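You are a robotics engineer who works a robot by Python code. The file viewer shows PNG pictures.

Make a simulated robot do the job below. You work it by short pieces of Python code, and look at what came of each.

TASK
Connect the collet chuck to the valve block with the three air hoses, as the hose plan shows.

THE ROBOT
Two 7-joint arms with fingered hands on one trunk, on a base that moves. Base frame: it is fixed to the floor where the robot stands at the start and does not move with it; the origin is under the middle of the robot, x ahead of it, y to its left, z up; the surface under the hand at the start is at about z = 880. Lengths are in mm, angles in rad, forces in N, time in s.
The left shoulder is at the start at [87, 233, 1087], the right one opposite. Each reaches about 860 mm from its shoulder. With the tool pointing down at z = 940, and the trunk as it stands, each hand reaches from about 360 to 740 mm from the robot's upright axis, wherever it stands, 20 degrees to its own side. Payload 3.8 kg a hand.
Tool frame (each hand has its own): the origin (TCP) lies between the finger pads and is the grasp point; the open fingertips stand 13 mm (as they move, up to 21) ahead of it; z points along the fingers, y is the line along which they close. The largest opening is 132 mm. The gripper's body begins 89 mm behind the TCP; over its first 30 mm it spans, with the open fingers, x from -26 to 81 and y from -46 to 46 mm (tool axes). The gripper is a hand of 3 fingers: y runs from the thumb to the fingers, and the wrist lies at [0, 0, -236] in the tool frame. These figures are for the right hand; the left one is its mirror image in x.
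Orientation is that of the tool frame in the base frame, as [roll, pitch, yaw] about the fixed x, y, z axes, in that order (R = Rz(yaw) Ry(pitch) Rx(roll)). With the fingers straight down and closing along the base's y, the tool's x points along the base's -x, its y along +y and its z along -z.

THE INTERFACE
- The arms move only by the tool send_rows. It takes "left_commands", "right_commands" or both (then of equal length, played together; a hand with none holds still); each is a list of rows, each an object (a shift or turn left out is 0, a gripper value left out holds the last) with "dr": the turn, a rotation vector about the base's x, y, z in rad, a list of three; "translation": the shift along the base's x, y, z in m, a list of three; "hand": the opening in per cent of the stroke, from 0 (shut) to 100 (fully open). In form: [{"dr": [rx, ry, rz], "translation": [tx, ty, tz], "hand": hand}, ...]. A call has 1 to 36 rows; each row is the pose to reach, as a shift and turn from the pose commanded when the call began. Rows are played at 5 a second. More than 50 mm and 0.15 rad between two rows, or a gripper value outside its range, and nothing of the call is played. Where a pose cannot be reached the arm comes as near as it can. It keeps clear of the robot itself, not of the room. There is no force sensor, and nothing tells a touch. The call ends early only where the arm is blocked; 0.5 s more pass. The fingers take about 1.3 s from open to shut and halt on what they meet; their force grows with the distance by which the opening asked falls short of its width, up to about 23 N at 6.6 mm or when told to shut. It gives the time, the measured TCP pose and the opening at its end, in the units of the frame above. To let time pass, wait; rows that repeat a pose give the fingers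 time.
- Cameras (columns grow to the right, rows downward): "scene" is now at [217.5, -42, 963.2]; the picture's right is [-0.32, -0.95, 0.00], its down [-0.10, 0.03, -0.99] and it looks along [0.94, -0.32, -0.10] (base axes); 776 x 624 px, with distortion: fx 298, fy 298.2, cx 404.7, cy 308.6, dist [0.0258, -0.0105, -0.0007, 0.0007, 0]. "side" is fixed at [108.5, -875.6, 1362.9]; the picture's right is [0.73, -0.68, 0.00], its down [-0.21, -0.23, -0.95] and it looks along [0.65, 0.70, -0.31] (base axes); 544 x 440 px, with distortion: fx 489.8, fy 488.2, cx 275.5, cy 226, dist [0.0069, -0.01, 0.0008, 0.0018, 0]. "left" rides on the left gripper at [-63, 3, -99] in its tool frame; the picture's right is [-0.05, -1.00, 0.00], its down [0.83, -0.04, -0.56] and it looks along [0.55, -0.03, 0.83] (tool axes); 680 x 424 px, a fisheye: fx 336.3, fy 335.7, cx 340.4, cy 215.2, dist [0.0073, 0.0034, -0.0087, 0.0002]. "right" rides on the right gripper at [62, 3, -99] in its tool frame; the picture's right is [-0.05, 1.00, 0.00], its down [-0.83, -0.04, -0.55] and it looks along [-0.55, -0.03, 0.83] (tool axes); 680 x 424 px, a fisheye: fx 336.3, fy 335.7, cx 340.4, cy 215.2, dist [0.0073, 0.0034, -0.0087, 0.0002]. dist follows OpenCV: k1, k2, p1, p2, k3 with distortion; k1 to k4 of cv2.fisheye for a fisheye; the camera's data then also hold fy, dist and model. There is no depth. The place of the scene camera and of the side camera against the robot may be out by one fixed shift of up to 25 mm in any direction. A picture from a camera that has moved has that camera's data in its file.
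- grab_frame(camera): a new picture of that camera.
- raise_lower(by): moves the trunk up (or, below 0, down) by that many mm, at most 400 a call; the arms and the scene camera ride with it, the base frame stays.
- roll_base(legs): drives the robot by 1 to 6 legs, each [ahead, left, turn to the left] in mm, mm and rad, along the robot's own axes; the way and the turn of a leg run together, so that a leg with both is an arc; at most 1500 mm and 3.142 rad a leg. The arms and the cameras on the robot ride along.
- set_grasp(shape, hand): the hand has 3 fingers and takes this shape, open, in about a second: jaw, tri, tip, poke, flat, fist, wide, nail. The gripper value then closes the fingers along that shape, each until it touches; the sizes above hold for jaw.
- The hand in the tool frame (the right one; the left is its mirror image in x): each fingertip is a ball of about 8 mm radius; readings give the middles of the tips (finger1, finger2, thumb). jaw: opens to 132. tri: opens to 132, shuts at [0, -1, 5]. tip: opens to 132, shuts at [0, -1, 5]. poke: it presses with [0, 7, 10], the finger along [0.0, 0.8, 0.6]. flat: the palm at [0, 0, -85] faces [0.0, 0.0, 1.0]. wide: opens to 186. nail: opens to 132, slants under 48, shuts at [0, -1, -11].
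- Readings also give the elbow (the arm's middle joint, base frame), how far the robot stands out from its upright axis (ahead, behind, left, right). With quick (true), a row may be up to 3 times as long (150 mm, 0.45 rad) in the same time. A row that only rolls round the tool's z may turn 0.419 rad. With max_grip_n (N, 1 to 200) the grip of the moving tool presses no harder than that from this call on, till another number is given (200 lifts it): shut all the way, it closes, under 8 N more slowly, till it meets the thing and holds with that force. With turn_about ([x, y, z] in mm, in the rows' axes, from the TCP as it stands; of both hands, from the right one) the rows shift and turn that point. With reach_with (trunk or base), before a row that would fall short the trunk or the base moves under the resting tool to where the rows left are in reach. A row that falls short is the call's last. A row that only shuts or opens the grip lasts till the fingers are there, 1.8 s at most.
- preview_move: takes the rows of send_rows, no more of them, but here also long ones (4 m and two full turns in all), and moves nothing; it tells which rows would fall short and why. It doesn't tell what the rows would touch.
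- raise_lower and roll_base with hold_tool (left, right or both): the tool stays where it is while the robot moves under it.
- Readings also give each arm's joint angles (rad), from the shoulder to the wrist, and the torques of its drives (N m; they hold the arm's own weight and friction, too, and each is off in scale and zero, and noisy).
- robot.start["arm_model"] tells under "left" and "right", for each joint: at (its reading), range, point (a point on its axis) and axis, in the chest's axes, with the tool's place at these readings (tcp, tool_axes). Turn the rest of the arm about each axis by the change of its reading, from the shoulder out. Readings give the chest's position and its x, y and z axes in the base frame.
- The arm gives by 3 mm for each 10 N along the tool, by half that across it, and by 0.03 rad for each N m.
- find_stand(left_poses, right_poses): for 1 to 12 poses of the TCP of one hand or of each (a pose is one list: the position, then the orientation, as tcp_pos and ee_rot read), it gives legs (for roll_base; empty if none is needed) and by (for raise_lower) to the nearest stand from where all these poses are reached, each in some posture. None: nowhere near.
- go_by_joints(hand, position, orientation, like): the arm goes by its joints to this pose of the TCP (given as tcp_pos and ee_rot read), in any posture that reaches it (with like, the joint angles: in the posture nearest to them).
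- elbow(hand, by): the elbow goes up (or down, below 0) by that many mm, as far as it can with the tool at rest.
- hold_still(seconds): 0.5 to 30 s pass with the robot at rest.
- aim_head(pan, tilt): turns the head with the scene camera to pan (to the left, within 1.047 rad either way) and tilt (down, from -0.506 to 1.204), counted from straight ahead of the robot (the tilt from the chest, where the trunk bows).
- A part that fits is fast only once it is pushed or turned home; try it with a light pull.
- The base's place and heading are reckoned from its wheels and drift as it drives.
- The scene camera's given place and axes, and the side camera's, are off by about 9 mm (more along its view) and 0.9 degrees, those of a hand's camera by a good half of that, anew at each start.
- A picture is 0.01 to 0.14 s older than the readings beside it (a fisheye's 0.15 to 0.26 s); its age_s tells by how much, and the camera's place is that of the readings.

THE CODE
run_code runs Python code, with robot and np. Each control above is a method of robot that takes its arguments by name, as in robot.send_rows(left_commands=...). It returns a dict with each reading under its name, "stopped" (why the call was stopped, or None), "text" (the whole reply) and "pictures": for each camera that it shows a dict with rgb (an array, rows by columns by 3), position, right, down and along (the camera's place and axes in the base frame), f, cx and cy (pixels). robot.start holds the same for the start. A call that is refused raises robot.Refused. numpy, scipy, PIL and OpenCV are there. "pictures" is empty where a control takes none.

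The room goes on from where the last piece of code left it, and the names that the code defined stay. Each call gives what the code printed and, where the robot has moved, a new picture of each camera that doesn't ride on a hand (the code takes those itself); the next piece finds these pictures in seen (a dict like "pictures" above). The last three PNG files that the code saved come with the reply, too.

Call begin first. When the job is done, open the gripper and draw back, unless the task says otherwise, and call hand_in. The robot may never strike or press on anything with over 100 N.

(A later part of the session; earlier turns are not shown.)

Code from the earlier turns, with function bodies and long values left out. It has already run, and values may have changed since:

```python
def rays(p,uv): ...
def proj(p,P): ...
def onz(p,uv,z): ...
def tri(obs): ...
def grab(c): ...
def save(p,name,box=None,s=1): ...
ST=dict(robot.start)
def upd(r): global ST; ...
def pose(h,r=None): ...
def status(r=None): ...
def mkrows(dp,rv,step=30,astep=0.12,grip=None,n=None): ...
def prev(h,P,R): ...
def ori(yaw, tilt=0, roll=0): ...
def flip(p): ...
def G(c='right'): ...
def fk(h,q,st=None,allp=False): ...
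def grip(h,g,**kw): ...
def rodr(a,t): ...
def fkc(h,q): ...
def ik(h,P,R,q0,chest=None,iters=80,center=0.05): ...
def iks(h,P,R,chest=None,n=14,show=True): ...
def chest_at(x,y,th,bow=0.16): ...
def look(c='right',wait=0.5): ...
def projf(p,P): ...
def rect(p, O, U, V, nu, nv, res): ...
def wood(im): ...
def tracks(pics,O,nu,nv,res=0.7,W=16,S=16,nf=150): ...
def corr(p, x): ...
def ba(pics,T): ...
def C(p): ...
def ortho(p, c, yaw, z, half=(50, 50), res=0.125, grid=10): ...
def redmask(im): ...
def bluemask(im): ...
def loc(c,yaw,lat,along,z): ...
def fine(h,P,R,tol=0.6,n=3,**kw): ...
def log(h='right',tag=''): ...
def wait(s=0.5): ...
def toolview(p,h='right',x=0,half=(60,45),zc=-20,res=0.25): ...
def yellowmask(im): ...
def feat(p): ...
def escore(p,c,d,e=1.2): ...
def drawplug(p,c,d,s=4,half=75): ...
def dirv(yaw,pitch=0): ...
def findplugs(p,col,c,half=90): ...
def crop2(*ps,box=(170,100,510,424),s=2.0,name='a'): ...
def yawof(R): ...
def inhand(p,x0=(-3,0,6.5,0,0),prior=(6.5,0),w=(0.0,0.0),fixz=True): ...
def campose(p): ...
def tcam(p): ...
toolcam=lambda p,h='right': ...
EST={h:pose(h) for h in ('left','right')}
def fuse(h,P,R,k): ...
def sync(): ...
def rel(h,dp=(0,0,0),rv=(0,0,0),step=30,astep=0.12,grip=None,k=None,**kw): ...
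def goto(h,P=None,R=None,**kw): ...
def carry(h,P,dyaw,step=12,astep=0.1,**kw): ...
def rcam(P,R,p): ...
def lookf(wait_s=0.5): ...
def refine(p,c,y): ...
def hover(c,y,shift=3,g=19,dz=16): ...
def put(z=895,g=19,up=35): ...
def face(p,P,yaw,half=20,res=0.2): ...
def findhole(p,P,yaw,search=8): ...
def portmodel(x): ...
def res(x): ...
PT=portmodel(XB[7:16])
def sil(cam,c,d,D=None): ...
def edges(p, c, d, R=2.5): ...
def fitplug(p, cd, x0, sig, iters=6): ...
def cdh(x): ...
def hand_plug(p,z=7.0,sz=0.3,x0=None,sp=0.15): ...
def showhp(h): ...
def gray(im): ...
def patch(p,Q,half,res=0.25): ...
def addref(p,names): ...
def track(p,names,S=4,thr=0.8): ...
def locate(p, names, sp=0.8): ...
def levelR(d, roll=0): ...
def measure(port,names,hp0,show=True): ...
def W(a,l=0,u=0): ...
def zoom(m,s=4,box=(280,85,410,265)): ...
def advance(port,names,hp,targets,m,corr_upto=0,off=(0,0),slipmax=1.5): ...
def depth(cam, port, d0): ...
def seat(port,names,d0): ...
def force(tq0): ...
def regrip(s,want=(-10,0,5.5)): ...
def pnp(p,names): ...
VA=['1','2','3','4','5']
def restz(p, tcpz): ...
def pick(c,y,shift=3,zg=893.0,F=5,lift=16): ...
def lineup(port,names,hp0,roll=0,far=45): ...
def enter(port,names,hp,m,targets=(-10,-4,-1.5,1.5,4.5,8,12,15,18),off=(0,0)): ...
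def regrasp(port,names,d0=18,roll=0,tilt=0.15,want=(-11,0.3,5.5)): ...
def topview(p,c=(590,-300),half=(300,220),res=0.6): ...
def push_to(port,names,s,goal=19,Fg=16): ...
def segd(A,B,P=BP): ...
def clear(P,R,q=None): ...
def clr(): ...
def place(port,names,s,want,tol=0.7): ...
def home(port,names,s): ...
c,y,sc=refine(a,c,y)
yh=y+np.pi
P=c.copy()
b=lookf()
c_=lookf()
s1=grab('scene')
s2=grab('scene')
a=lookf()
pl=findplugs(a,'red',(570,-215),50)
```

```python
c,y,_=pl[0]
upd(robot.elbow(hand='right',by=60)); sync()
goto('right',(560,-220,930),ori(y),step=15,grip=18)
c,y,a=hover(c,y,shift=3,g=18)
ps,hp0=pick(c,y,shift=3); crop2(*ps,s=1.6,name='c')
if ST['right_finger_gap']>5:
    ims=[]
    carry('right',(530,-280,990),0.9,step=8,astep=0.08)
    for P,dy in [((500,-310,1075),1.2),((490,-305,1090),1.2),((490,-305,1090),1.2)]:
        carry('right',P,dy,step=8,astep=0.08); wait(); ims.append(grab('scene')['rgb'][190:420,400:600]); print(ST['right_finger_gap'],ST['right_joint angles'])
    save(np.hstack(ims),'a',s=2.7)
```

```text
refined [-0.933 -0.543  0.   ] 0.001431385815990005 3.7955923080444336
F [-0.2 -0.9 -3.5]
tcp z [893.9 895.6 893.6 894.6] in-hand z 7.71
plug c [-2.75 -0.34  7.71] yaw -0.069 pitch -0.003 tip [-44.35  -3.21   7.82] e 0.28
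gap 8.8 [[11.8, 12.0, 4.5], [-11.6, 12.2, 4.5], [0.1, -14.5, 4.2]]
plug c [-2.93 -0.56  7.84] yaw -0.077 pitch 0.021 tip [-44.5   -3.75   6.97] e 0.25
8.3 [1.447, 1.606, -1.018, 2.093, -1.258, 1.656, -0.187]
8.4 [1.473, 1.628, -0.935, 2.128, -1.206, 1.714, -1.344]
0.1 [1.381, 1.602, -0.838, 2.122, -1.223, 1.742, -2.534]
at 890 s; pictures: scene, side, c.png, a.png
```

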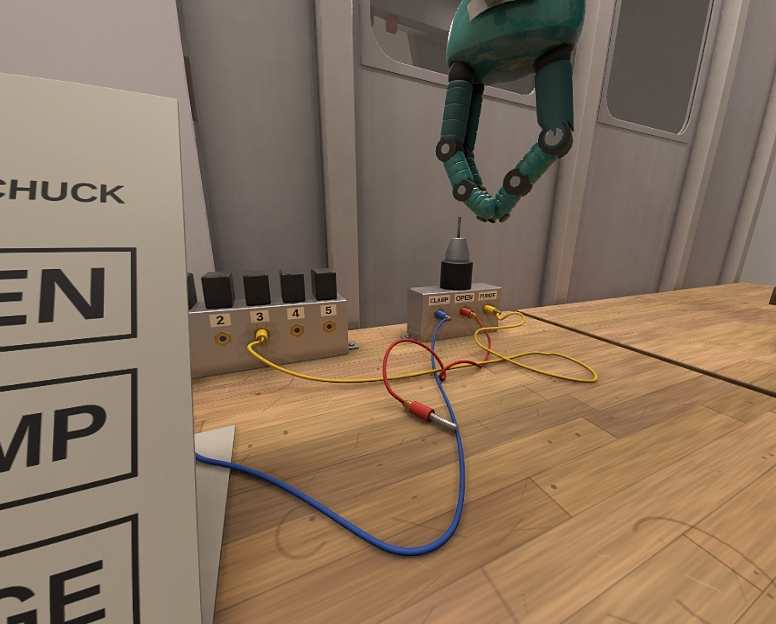

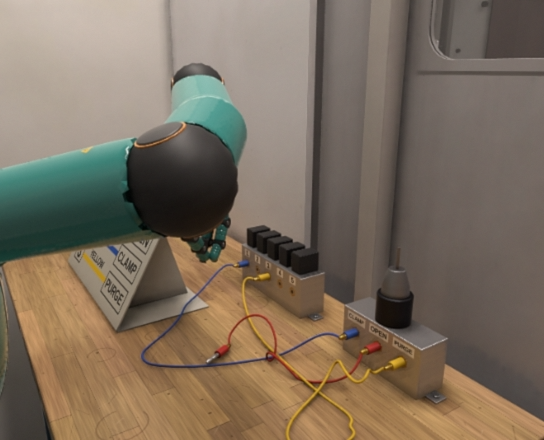

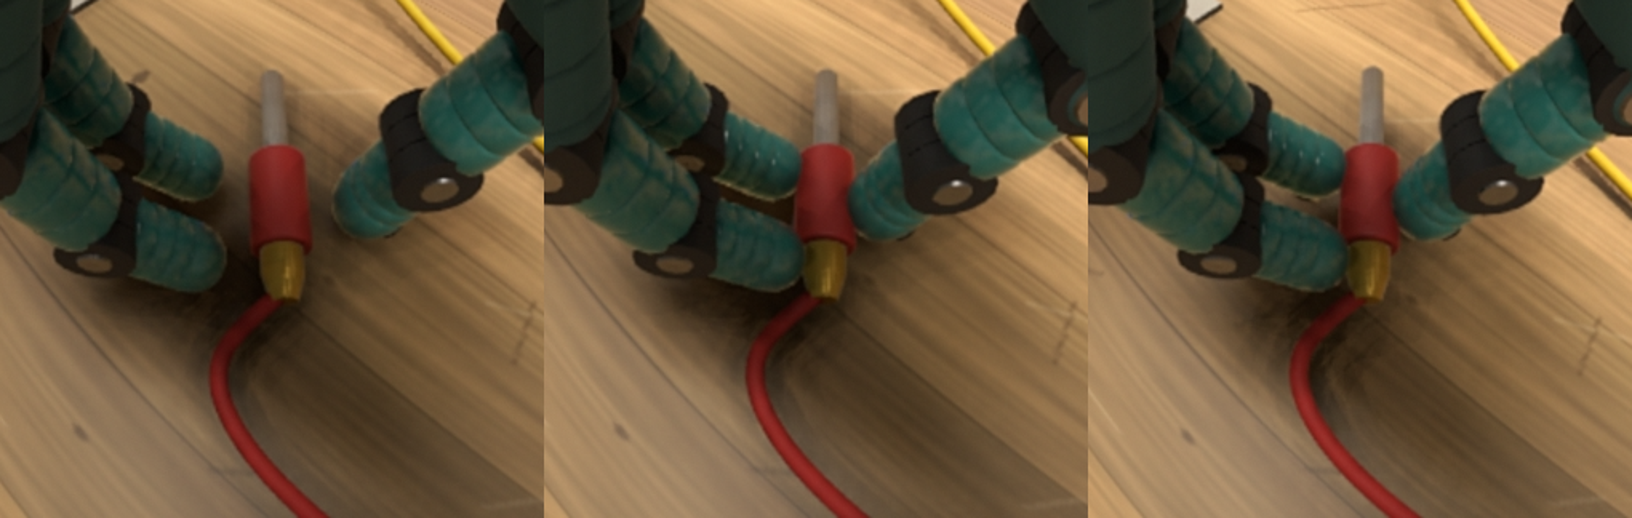

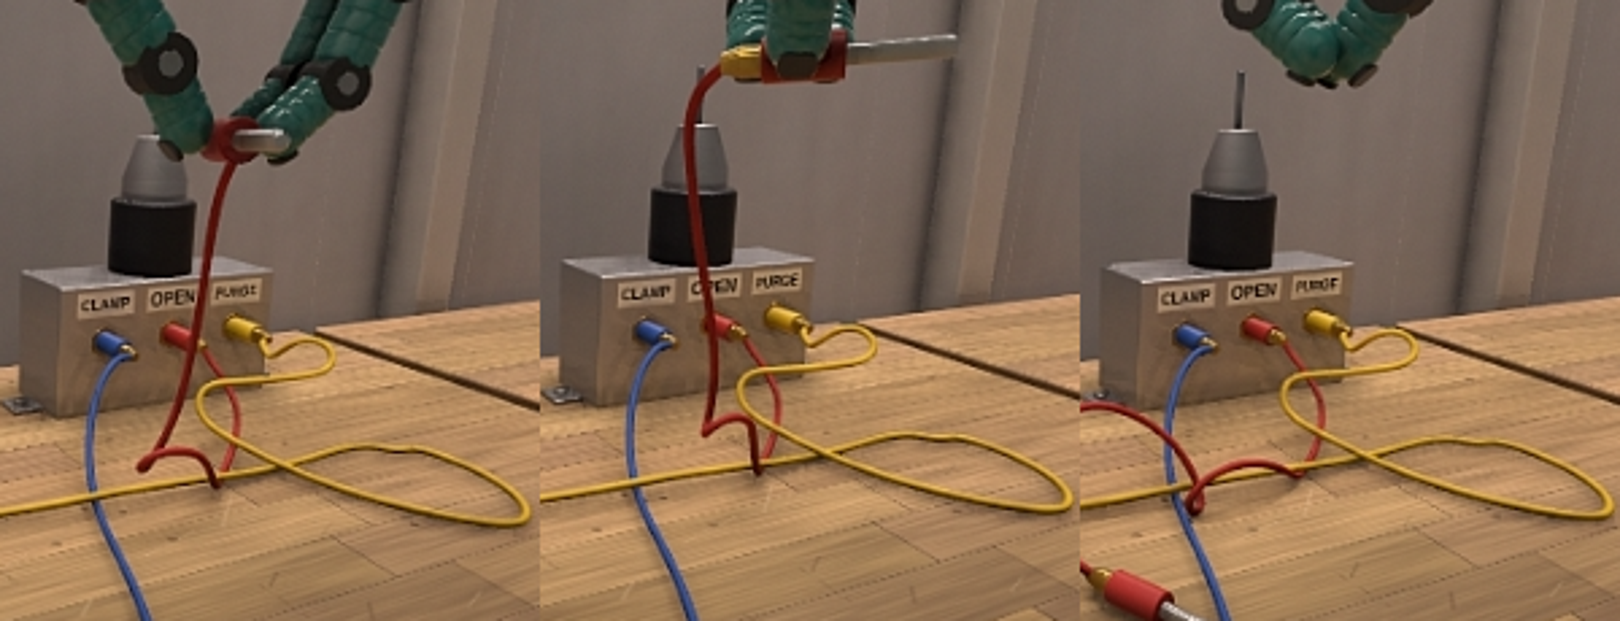

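```python
carry('right',(505,-300,1040),3.6-yawof(EST['right'][1])%(2*np.pi),step=20,astep=0.14,grip=80)
a=lookf(); 
carry('right',(480,-300,1020),-2.9,step=20,astep=0.14); b=lookf()
save(a,'a',s=1.3); save(b,'b',s=1.3); pl=findplugs(a,'red',(530,-265),70); print(pl); print(findplugs(b,'red',(530,-265),70))
```

```text
[(array([ 534.134, -274.352,  886.5  ]), np.float64(-2.8051573468233073), np.float64(4.599864482879639))]
[(array([ 534.207, -273.671,  886.5  ]), np.float64(-2.827251924043156), np.float64(4.449761867523193))]
at 898 s; pictures: scene, side, a.png, b.png
```

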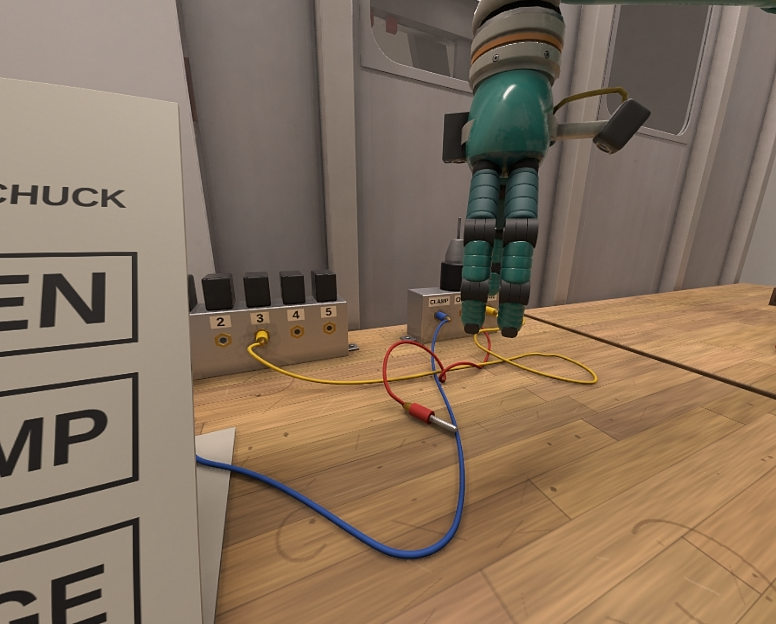

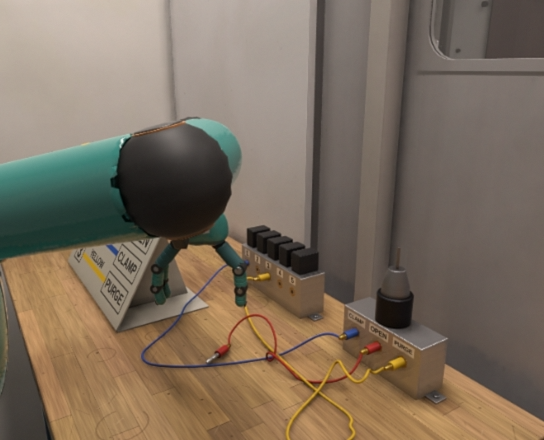

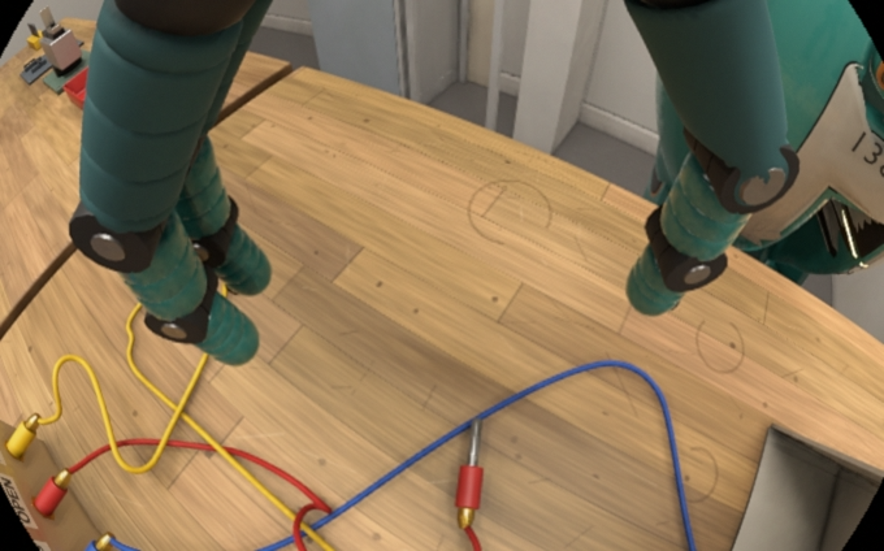

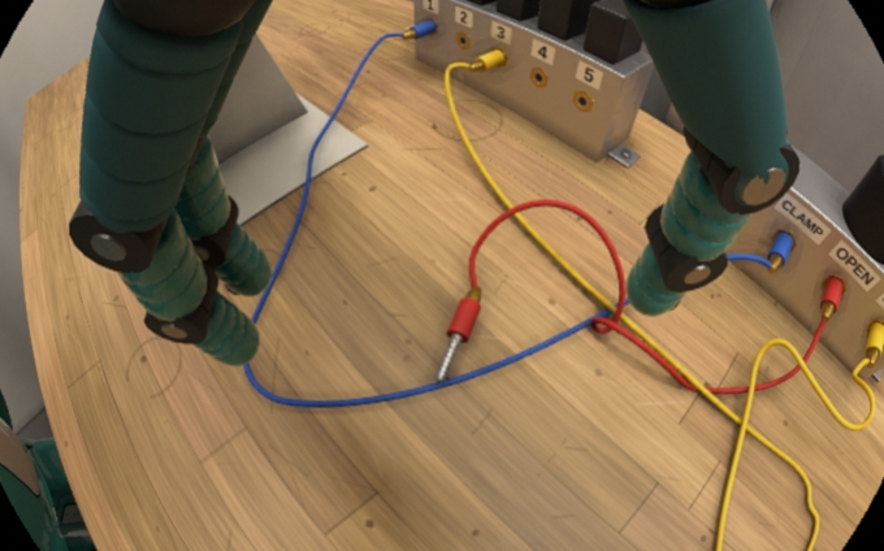

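```python
c,y,_=pl[0]; y=y%(2*np.pi)
carry('right',(520,-280,1000),y-yawof(EST['right'][1])%(2*np.pi),step=20,astep=0.14,grip=19)
goto('right',(532,-275,935),None,step=12); a=lookf(); c,y,sc=refine(a,c,y); print(c,y,sc)
c,y,a=hover(c,y,shift=3,g=18)
h=hand_plug(a,23,3,[-3,0,23,0,0]); showhp(h); save(drawplug(h['q'],h['c'],h['d'],s=4,half=90),'a'); status()
```

```text
[ 534.169 -273.64   886.5  ] 3.4177741300507924 4.069055080413818
refined [-0.246 -1.394  0.   ] -0.0012441759549113307 3.982684850692749
plug c [-2.91  1.81 22.77] yaw 0.003 pitch 0.017 tip [-44.6    1.95  22.06] e 0.37
left [287.2, 364.2, 1089.9] [3.139, -0.001, -3.036] gap 39.5 jaw q [1.244, 2.243, -0.845, 2.443, -0.991, 1.475, -0.965] elb [15.2, 484.2, 1340.4]
right [535.7, -272.9, 908.7] [-3.141, -0.003, 0.28] gap 23.9 jaw q [1.204, 1.347, -1.166, 2.025, -1.621, 1.408, -0.796] elb [363.9, -512.7, 1192.9]
t 905.8 base [109.8, -25.1, 0.1] trunk [-480.0, 1.0] out [485.0, 280.0, 599.0, 579.0] chest [94.1, -28.9, 1184.6] [0.9871, 0.1021, -0.1231]
at 906 s; pictures: scene, side, a.png
```

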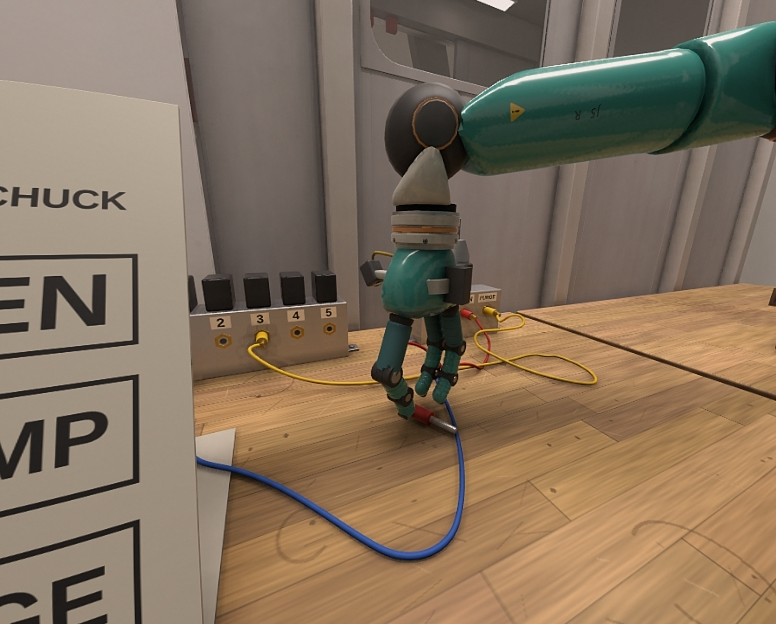

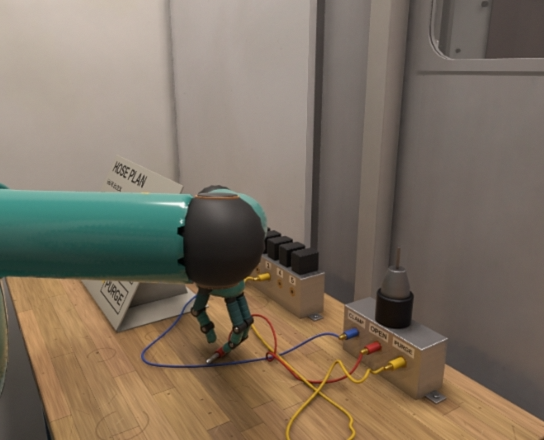

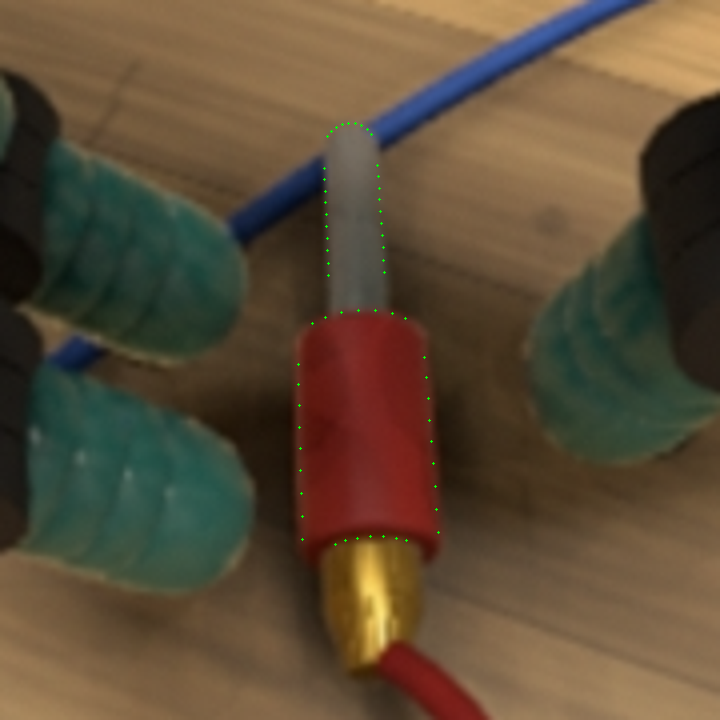

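```python
ps,hp0=pick(c,y,shift=3.3); crop2(*ps,s=1.6,name='c'); z0=hp0['x'][2]-0.1
ims=[]
if ST['right_finger_gap']>5:
    grip('right',0,max_grip_n=7)
    for P,dy in [((535,-260,925),-1.0),((555,-245,930),-1.2),((590,-225,935),-0.9)]:
        carry('right',P,dy,step=6,astep=0.07); a=lookf(); h=hand_plug(a,z0,0.05,hp0['x']); showhp(h); print(ST['right_finger_gap']); ims.append(grab('scene')['rgb'][290:460,300:560])
        if ST['right_finger_gap']<5: break
    save(np.hstack(ims),'a',s=2.1); save(a,'b',s=1.3)
```

```text
F [ 0.3  0.5 -0.8]
tcp z [892.8 894.7 895.5 894.6] in-hand z 7.57
plug c [-4.43  0.39  7.57] yaw -0.007 pitch 0.012 tip [-46.13   0.11   7.08] e 0.25
gap 9.4 [[12.2, 12.0, 6.1], [-12.1, 13.4, 5.2], [0.1, -13.3, 4.1]]
plug c [-4.33  0.63  7.66] yaw -0.021 pitch 0.011 tip [-46.02  -0.25   7.19] e 0.30
plug c [-4.43  0.4   7.56] yaw -0.024 pitch 0.023 tip [-46.1   -0.59   6.59] e 0.18
8.1
plug c [-4.3   0.71  7.56] yaw -0.008 pitch 0.003 tip [-46.     0.38   7.45] e 0.31
8.0
plug c [-4.37  0.51  7.56] yaw -0.015 pitch 0.004 tip [-46.06  -0.13   7.4 ] e 0.31
8.4
at 924 s; pictures: scene, side, c.png, a.png, b.png
```

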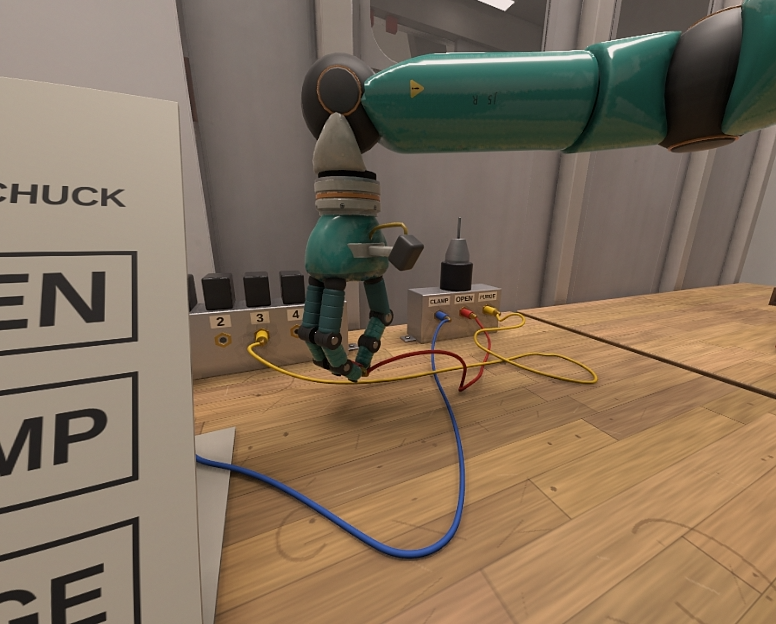

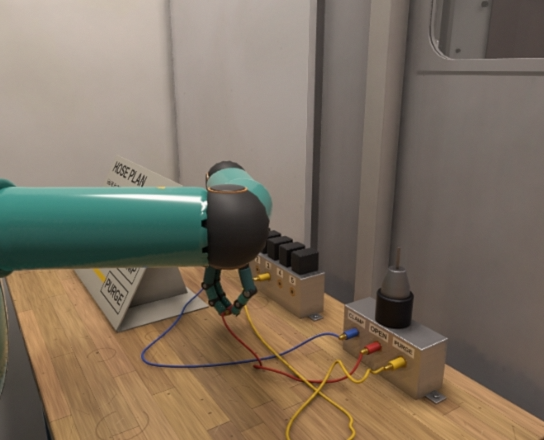

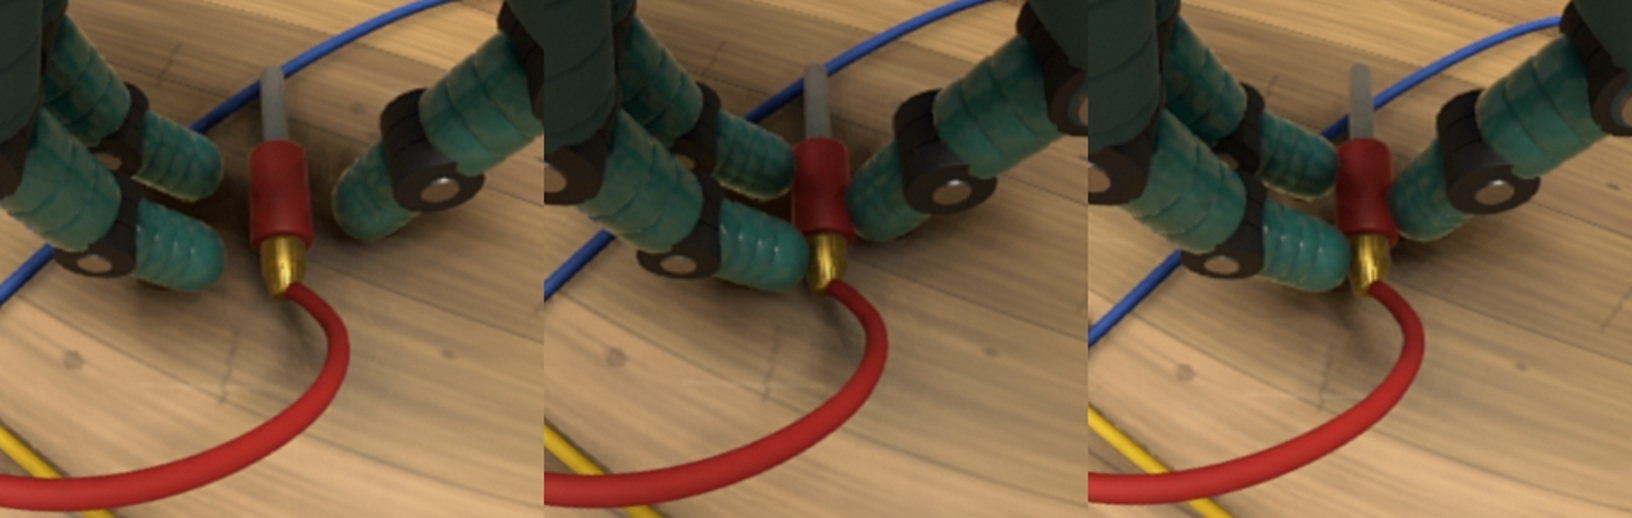

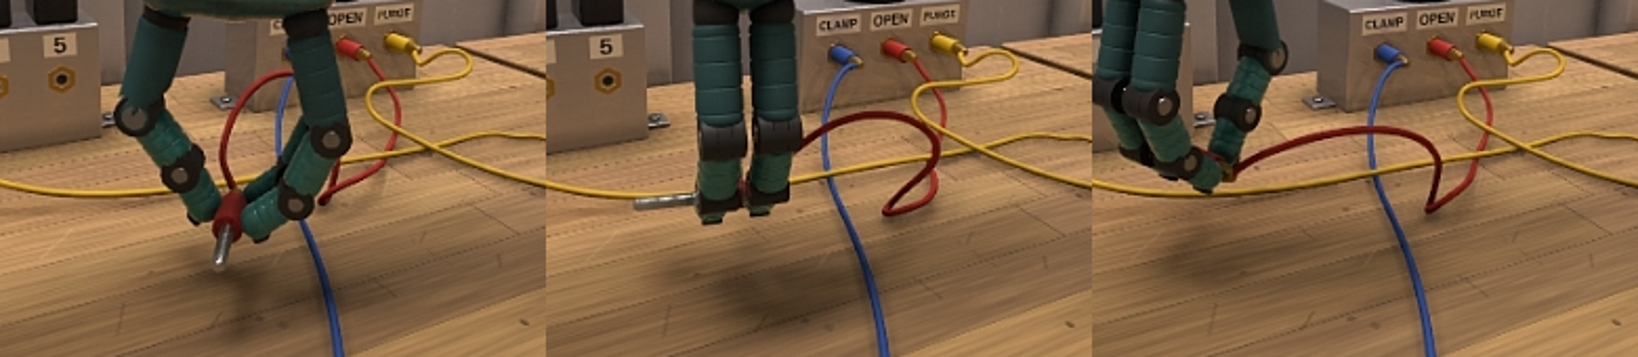

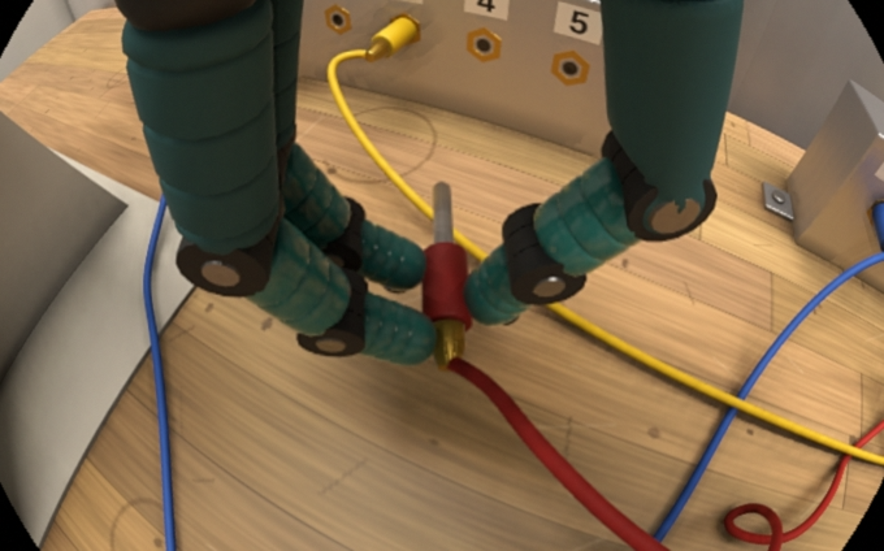

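```python
grip('right',0,max_grip_n=8)
goto('right',(635,-200,945),ori(-0.17),step=8,astep=0.07); a=lookf(); h=hand_plug(a,z0,0.05,hp0['x']); showhp(h)
```

```text
plug c [-4.3   0.49  7.56] yaw -0.014 pitch 0.006 tip [-46.    -0.1    7.32] e 0.35
at 927 s; pictures: scene, side
```

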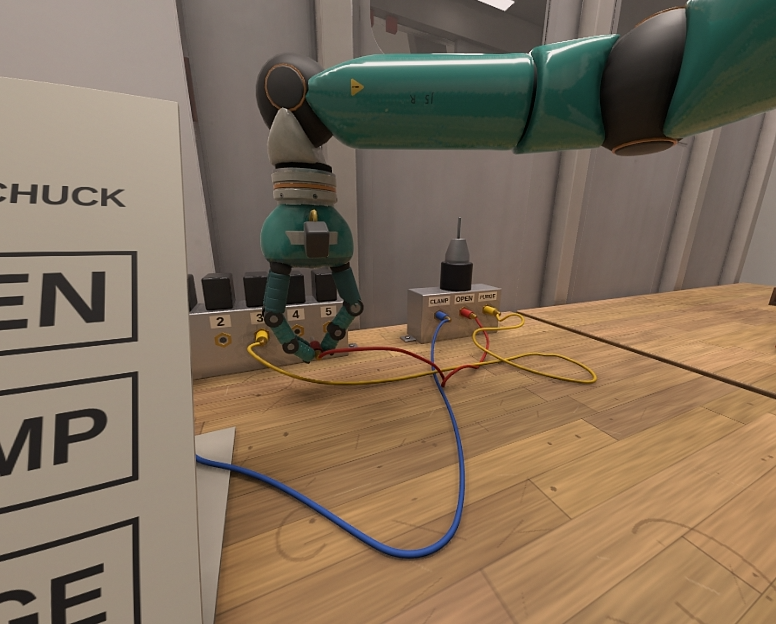

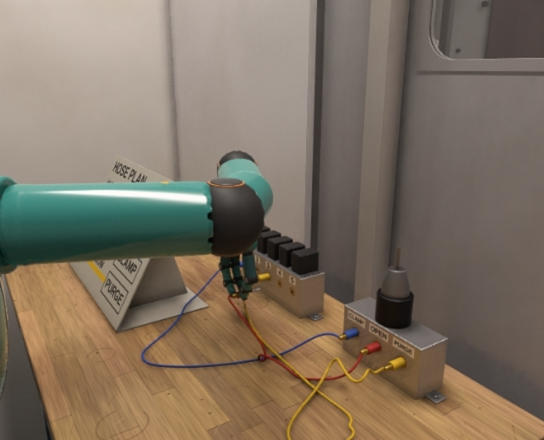

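```python
save(a,'a',s=1.5)
print({k:np.round(v,1) for k,v in PT.items()})
```

```text
{'clamp': array([ 696.4, -434.3,  929.9]), 'open': array([ 687.6, -485.4,  929.9]), 'purge': array([ 678.8, -536.6,  929.9]), '1': array([758.4, -71.2, 929.9]), '2': array([ 750.8, -115.6,  929.9]), '3': array([ 743.3, -160.1,  929.9]), '4': array([ 735.7, -204.5,  929.9]), '5': array([ 728.1, -248.9,  929.9])}
at 927 s; pictures: a.png
```

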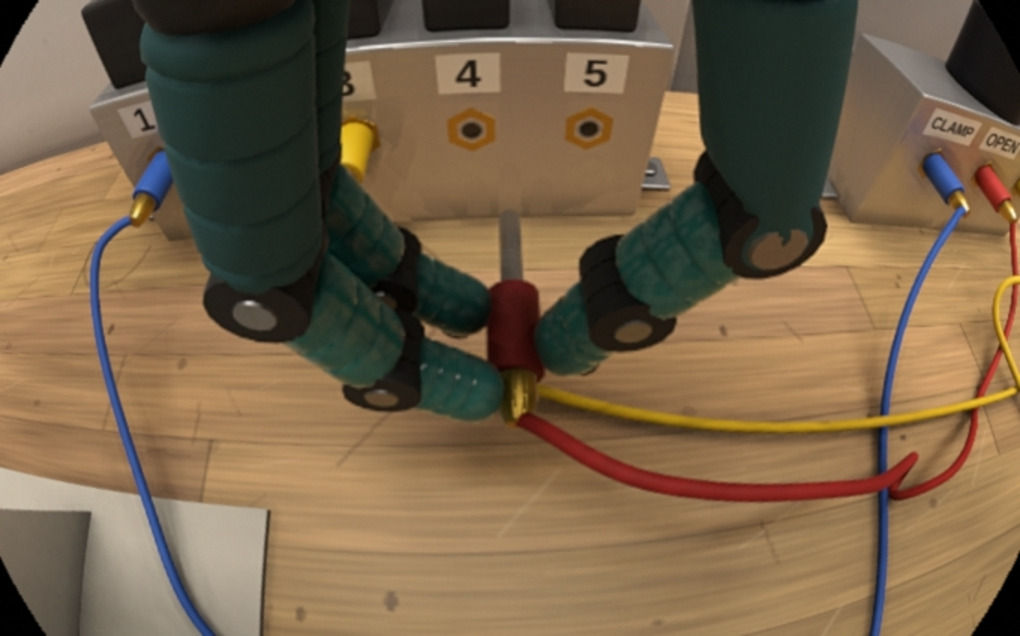

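```python
hp,m=lineup('4',VA,h,roll=0.15)
clr()
```

```text
tip along/left/up [-44.84  -0.12   0.89] dir [-0.001  0.001] inhand [-4.37  0.5   7.73] [-0.013  0.006] [-46.07  -0.06   7.5 ] gap 8.3 (20, 0.06, array([0.18, 0.16, 1.25]))
tip along/left/up [-19.68  -1.21  -0.56] dir [-0.014 -0.004] inhand [-4.32  0.36  7.85] [-0.027  0.003] [-46.    -0.78   7.71] gap 7.8 (23, 0.09, array([-0.02, -0.48,  0.36]))
clear {'e': 0, 'm': 0, 'q4': np.float64(1.44), 'fore': 104, 'hand': 97, 'cam': 91, 'upper': 282} elb [437.1, -426.7, 1172.6] q [1.346, 0.997, -1.094, 1.435, -1.557, 1.459, 2.531]
at 930 s; pictures: scene, side, a.png, b.png
```

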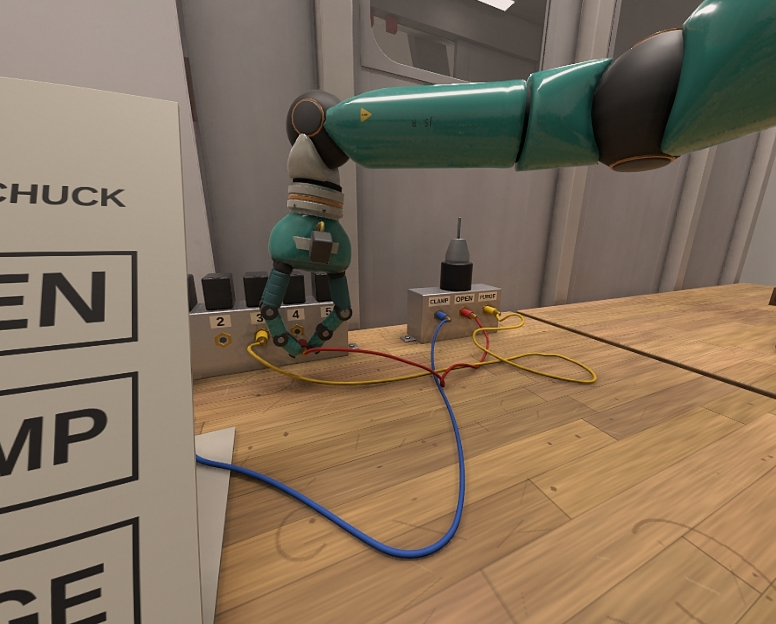

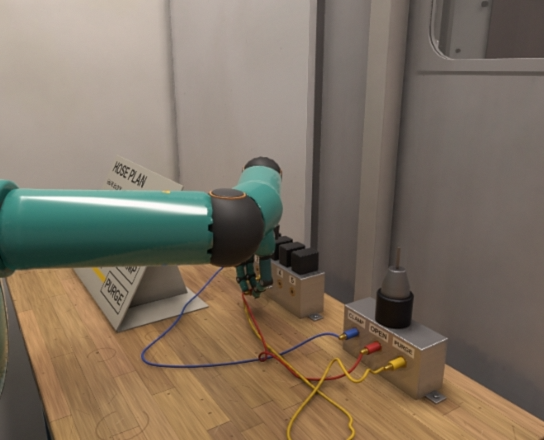

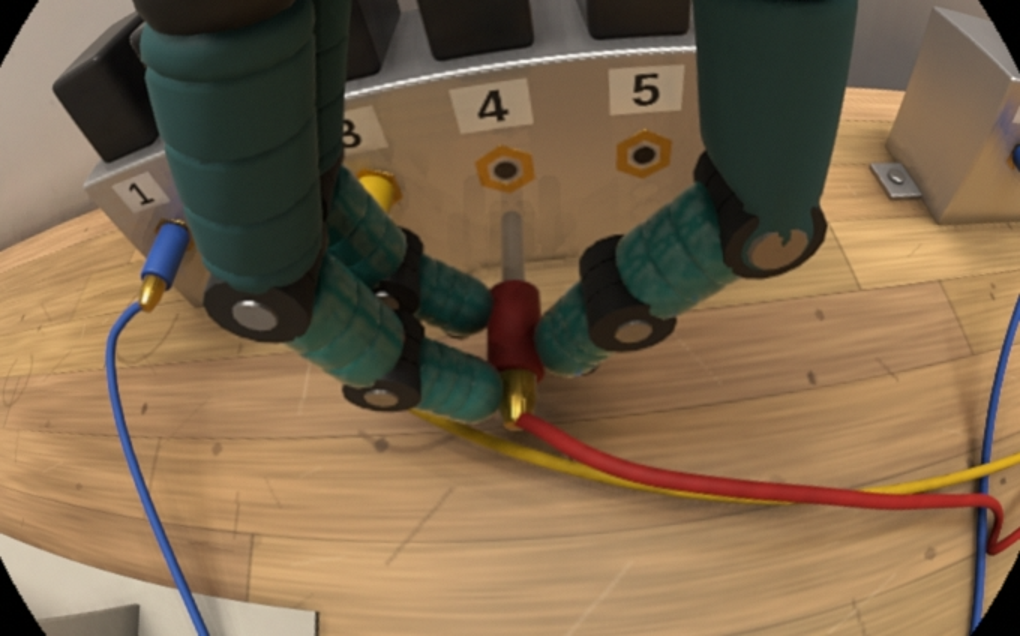

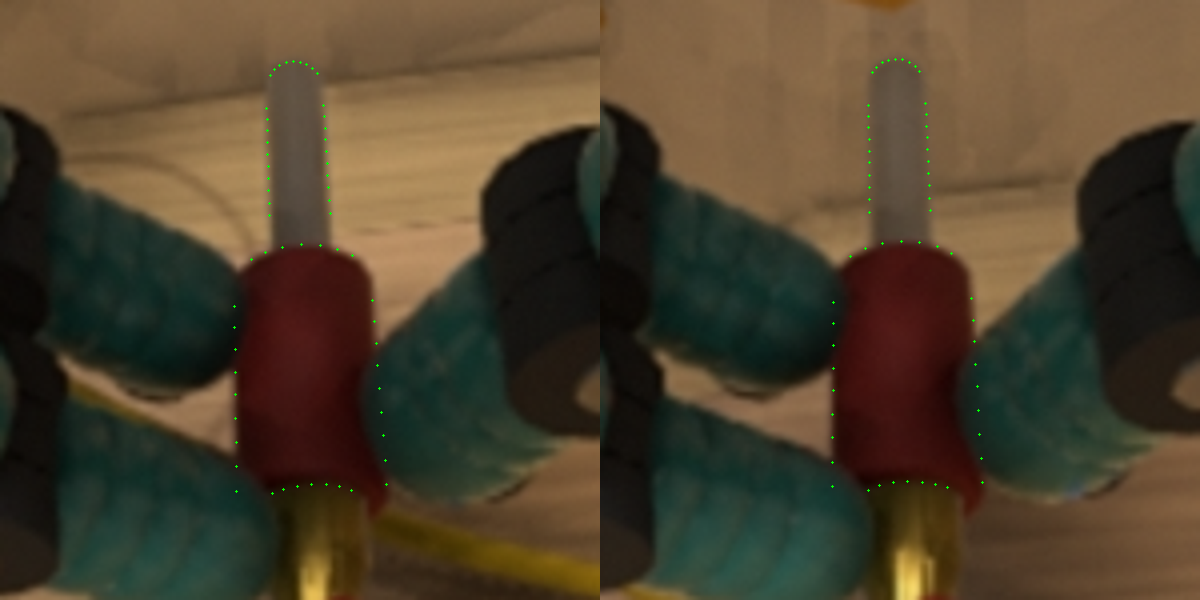

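```python
hp=hand_plug(m['p'],z0,0.05,m['h']['x']); showhp(hp)
m=measure('4',VA,hp); hp=hand_plug(m['p'],z0,0.05,m['h']['x']); showhp(hp)
ms=enter('4',VA,hp,m,targets=(-10,-4,-1.5))
```

```text
plug c [-4.14  0.37  7.56] yaw -0.027 pitch 0.000 tip [-45.82  -0.77   7.55] e 0.24
tip along/left/up [-19.72  -1.38  -0.55] dir [-0.015 -0.005] inhand [-4.27  0.36  7.7 ] [-0.027  0.002] [-45.96  -0.78   7.62] gap 7.8 (23, 0.09, array([-0.15, -0.68,  0.44]))
plug c [-4.19  0.37  7.56] yaw -0.027 pitch 0.001 tip [-45.87  -0.77   7.54] e 0.32
t -10 tip [-10.42  -1.04   0.81] F [0. 0. 0.] slip [-0.1 -0.   0.1] dang [-0.001  0.003] gap 7.6 23
t -4 tip [-3.99  0.67 -0.67] F [0. 0. 0.] slip [-0.   0.   0.1] dang [-0.002 -0.005] gap 7.6 19
t -1.5 tip [-0.5  -0.1   0.06] F [-0.2  0.1 -0.1] slip [-1.  -0.1  0.1] dang [-0.009  0.1  ] gap 7.6 17
at 936 s; pictures: scene, side, a.png
```

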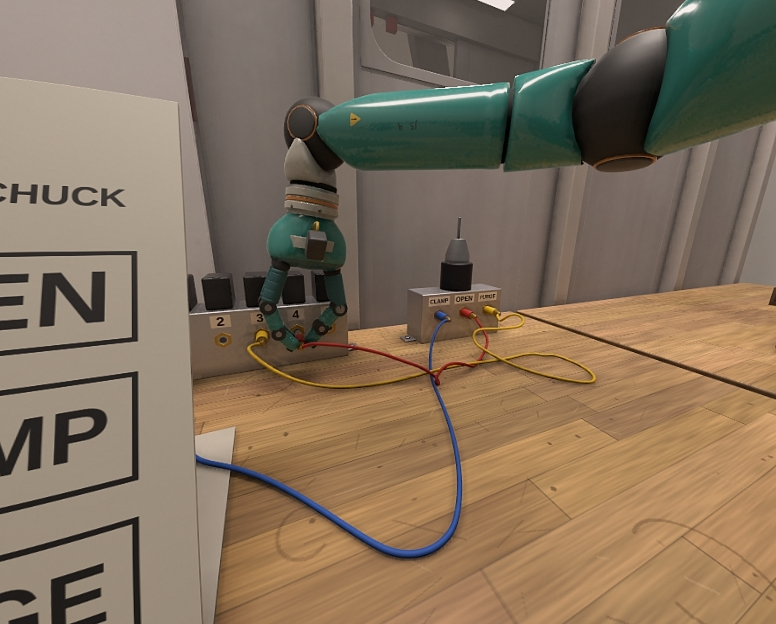

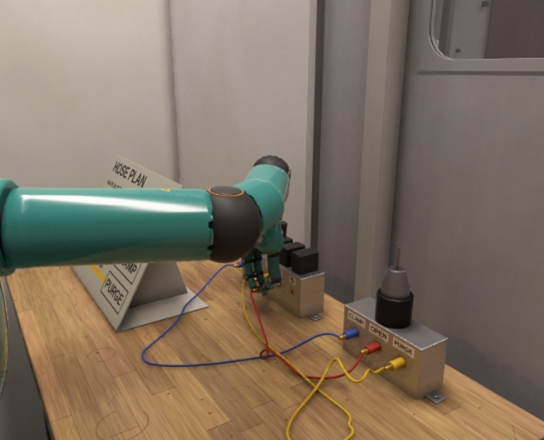

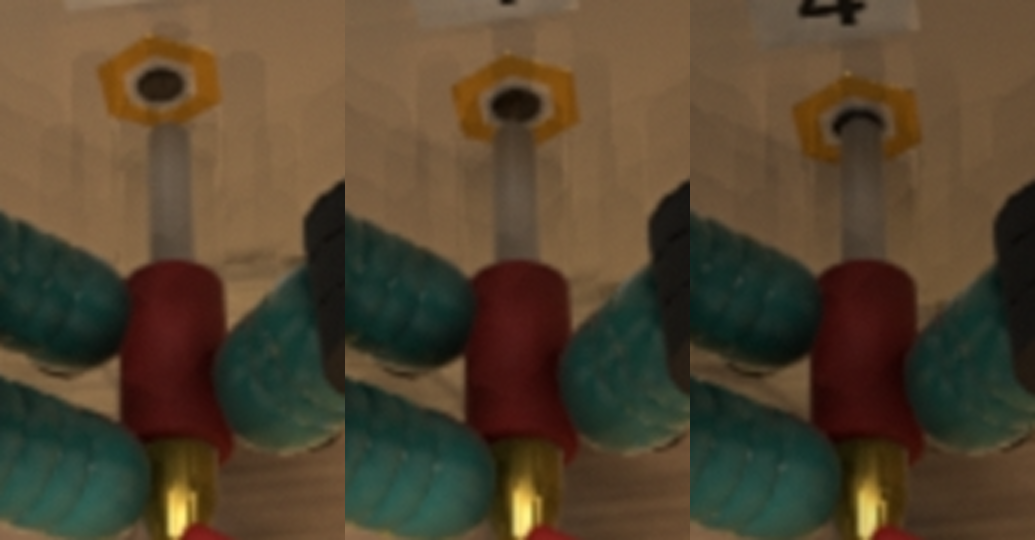

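```python
ms=enter('4',VA,hp,ms[-1],targets=(1.5,4.5,8,12,15,18))
```

```text
t 1.5 tip [1.26 0.04 0.99] F [0. 0. 0.] slip [-0.5 -0.1  0.1] dang [-0.01   0.048] gap 7.6 16
t 4.5 tip [4.04 0.63 0.66] F [-0.2  0.2  0.5] slip [-0.  -0.1  0.1] dang [-0.014 -0.   ] gap 7.6 15
t 8 tip [8.21 0.19 0.52] F [ 0.1 -0.1  0.1] slip [-0.  -0.1  0.1] dang [-0.008  0.004] gap 7.6 11
t 12 tip [10.22 -0.29  0.44] F [ 2.7 -0.6  0. ] slip [ 0.4 -0.1 -0.1] dang [ 0.007 -0.034] gap 7.8 12
t 15 tip [15.82  0.1   0.33] F [ 3.1 -0.3 -0.3] slip [0.4 0.  0. ] dang [-0.015 -0.01 ] gap 7.8 8
t 18 tip [17.13  0.1   0.25] F [ 5.2 -0.1  0. ] slip [ 0.6 -0.   0. ] dang [-0.016 -0.022] gap 7.8 7
at 945 s; pictures: scene, side, a.png
```

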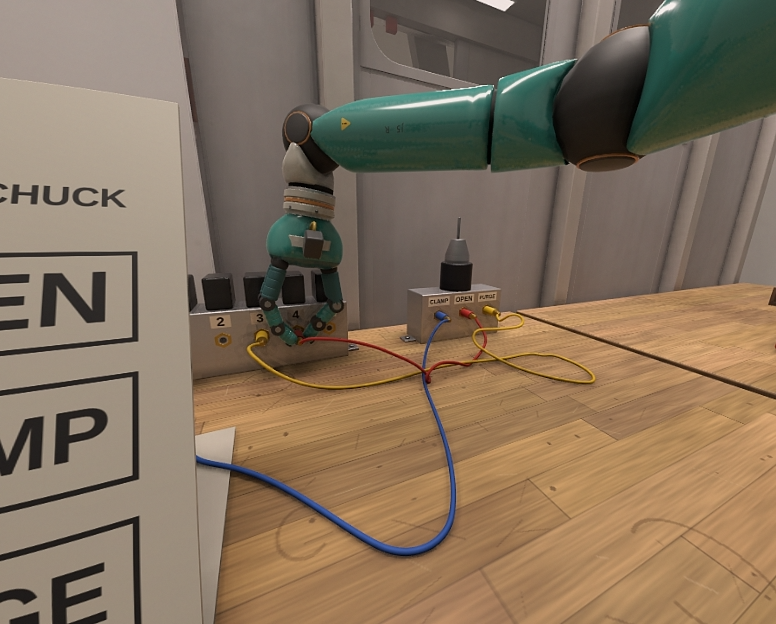

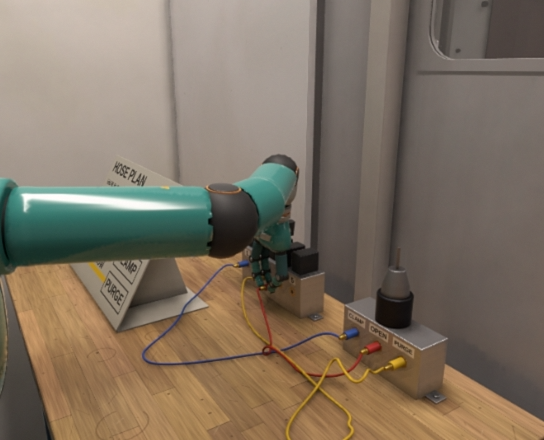

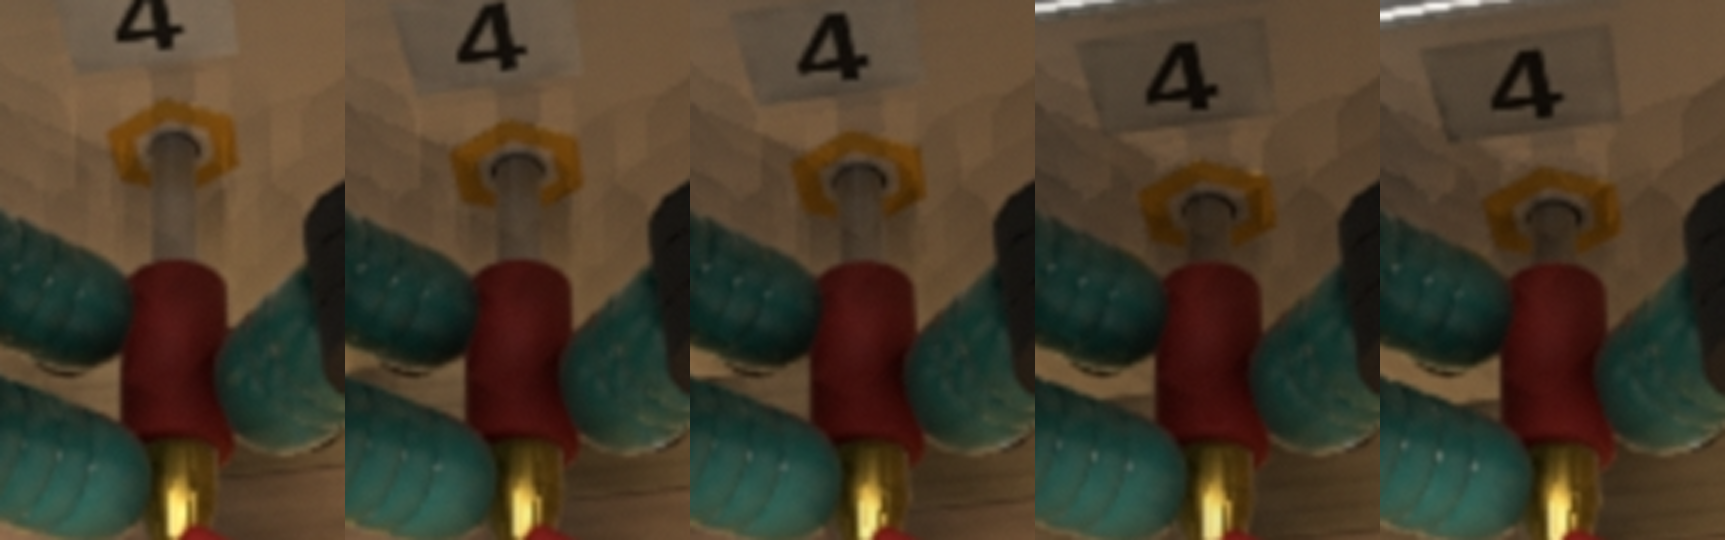

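```python
s=regrasp('4',VA,17,roll=0.15); s=place('4',VA,s,(-10,0.3,6.3)); save(s['p'],'b',s=1.5)
```

```text
depth 16.71 yaw 0.004 pitch -0.006 sleeve in tool [-3.39 -0.34  7.3 ] gap 19.2 tq [12.13, 5.73, 6.04, 0.26, 0.2, -0.13] (11, 0.11, array([ 1.12, -0.82, -0.72]))
depth 17.12 yaw 0.003 pitch 0.012 sleeve in tool [-11.38  -0.47   5.08] gap 19.2 tq [11.51, 5.04, 6.38, 0.33, 0.1, -0.16] (19, 0.1, array([ 0.71,  0.01, -0.95]))
depth 17.14 yaw 0.002 pitch 0.012 sleeve in tool [-11.29  -0.68   6.09] gap 19.2 tq [11.34, 5.58, 6.46, 0.24, 0.03, -0.17] (19, 0.09, array([ 0.51,  0.74, -0.19]))
depth 17.13 yaw 0.003 pitch 0.011 sleeve in tool [-10.68   0.68   6.25] gap 19.2 tq [11.27, 5.43, 6.5, 0.21, 0.01, -0.17] (19, 0.09, array([ 0.23, -0.11, -0.22]))
at 951 s; pictures: scene, side, a.png, b.png
```

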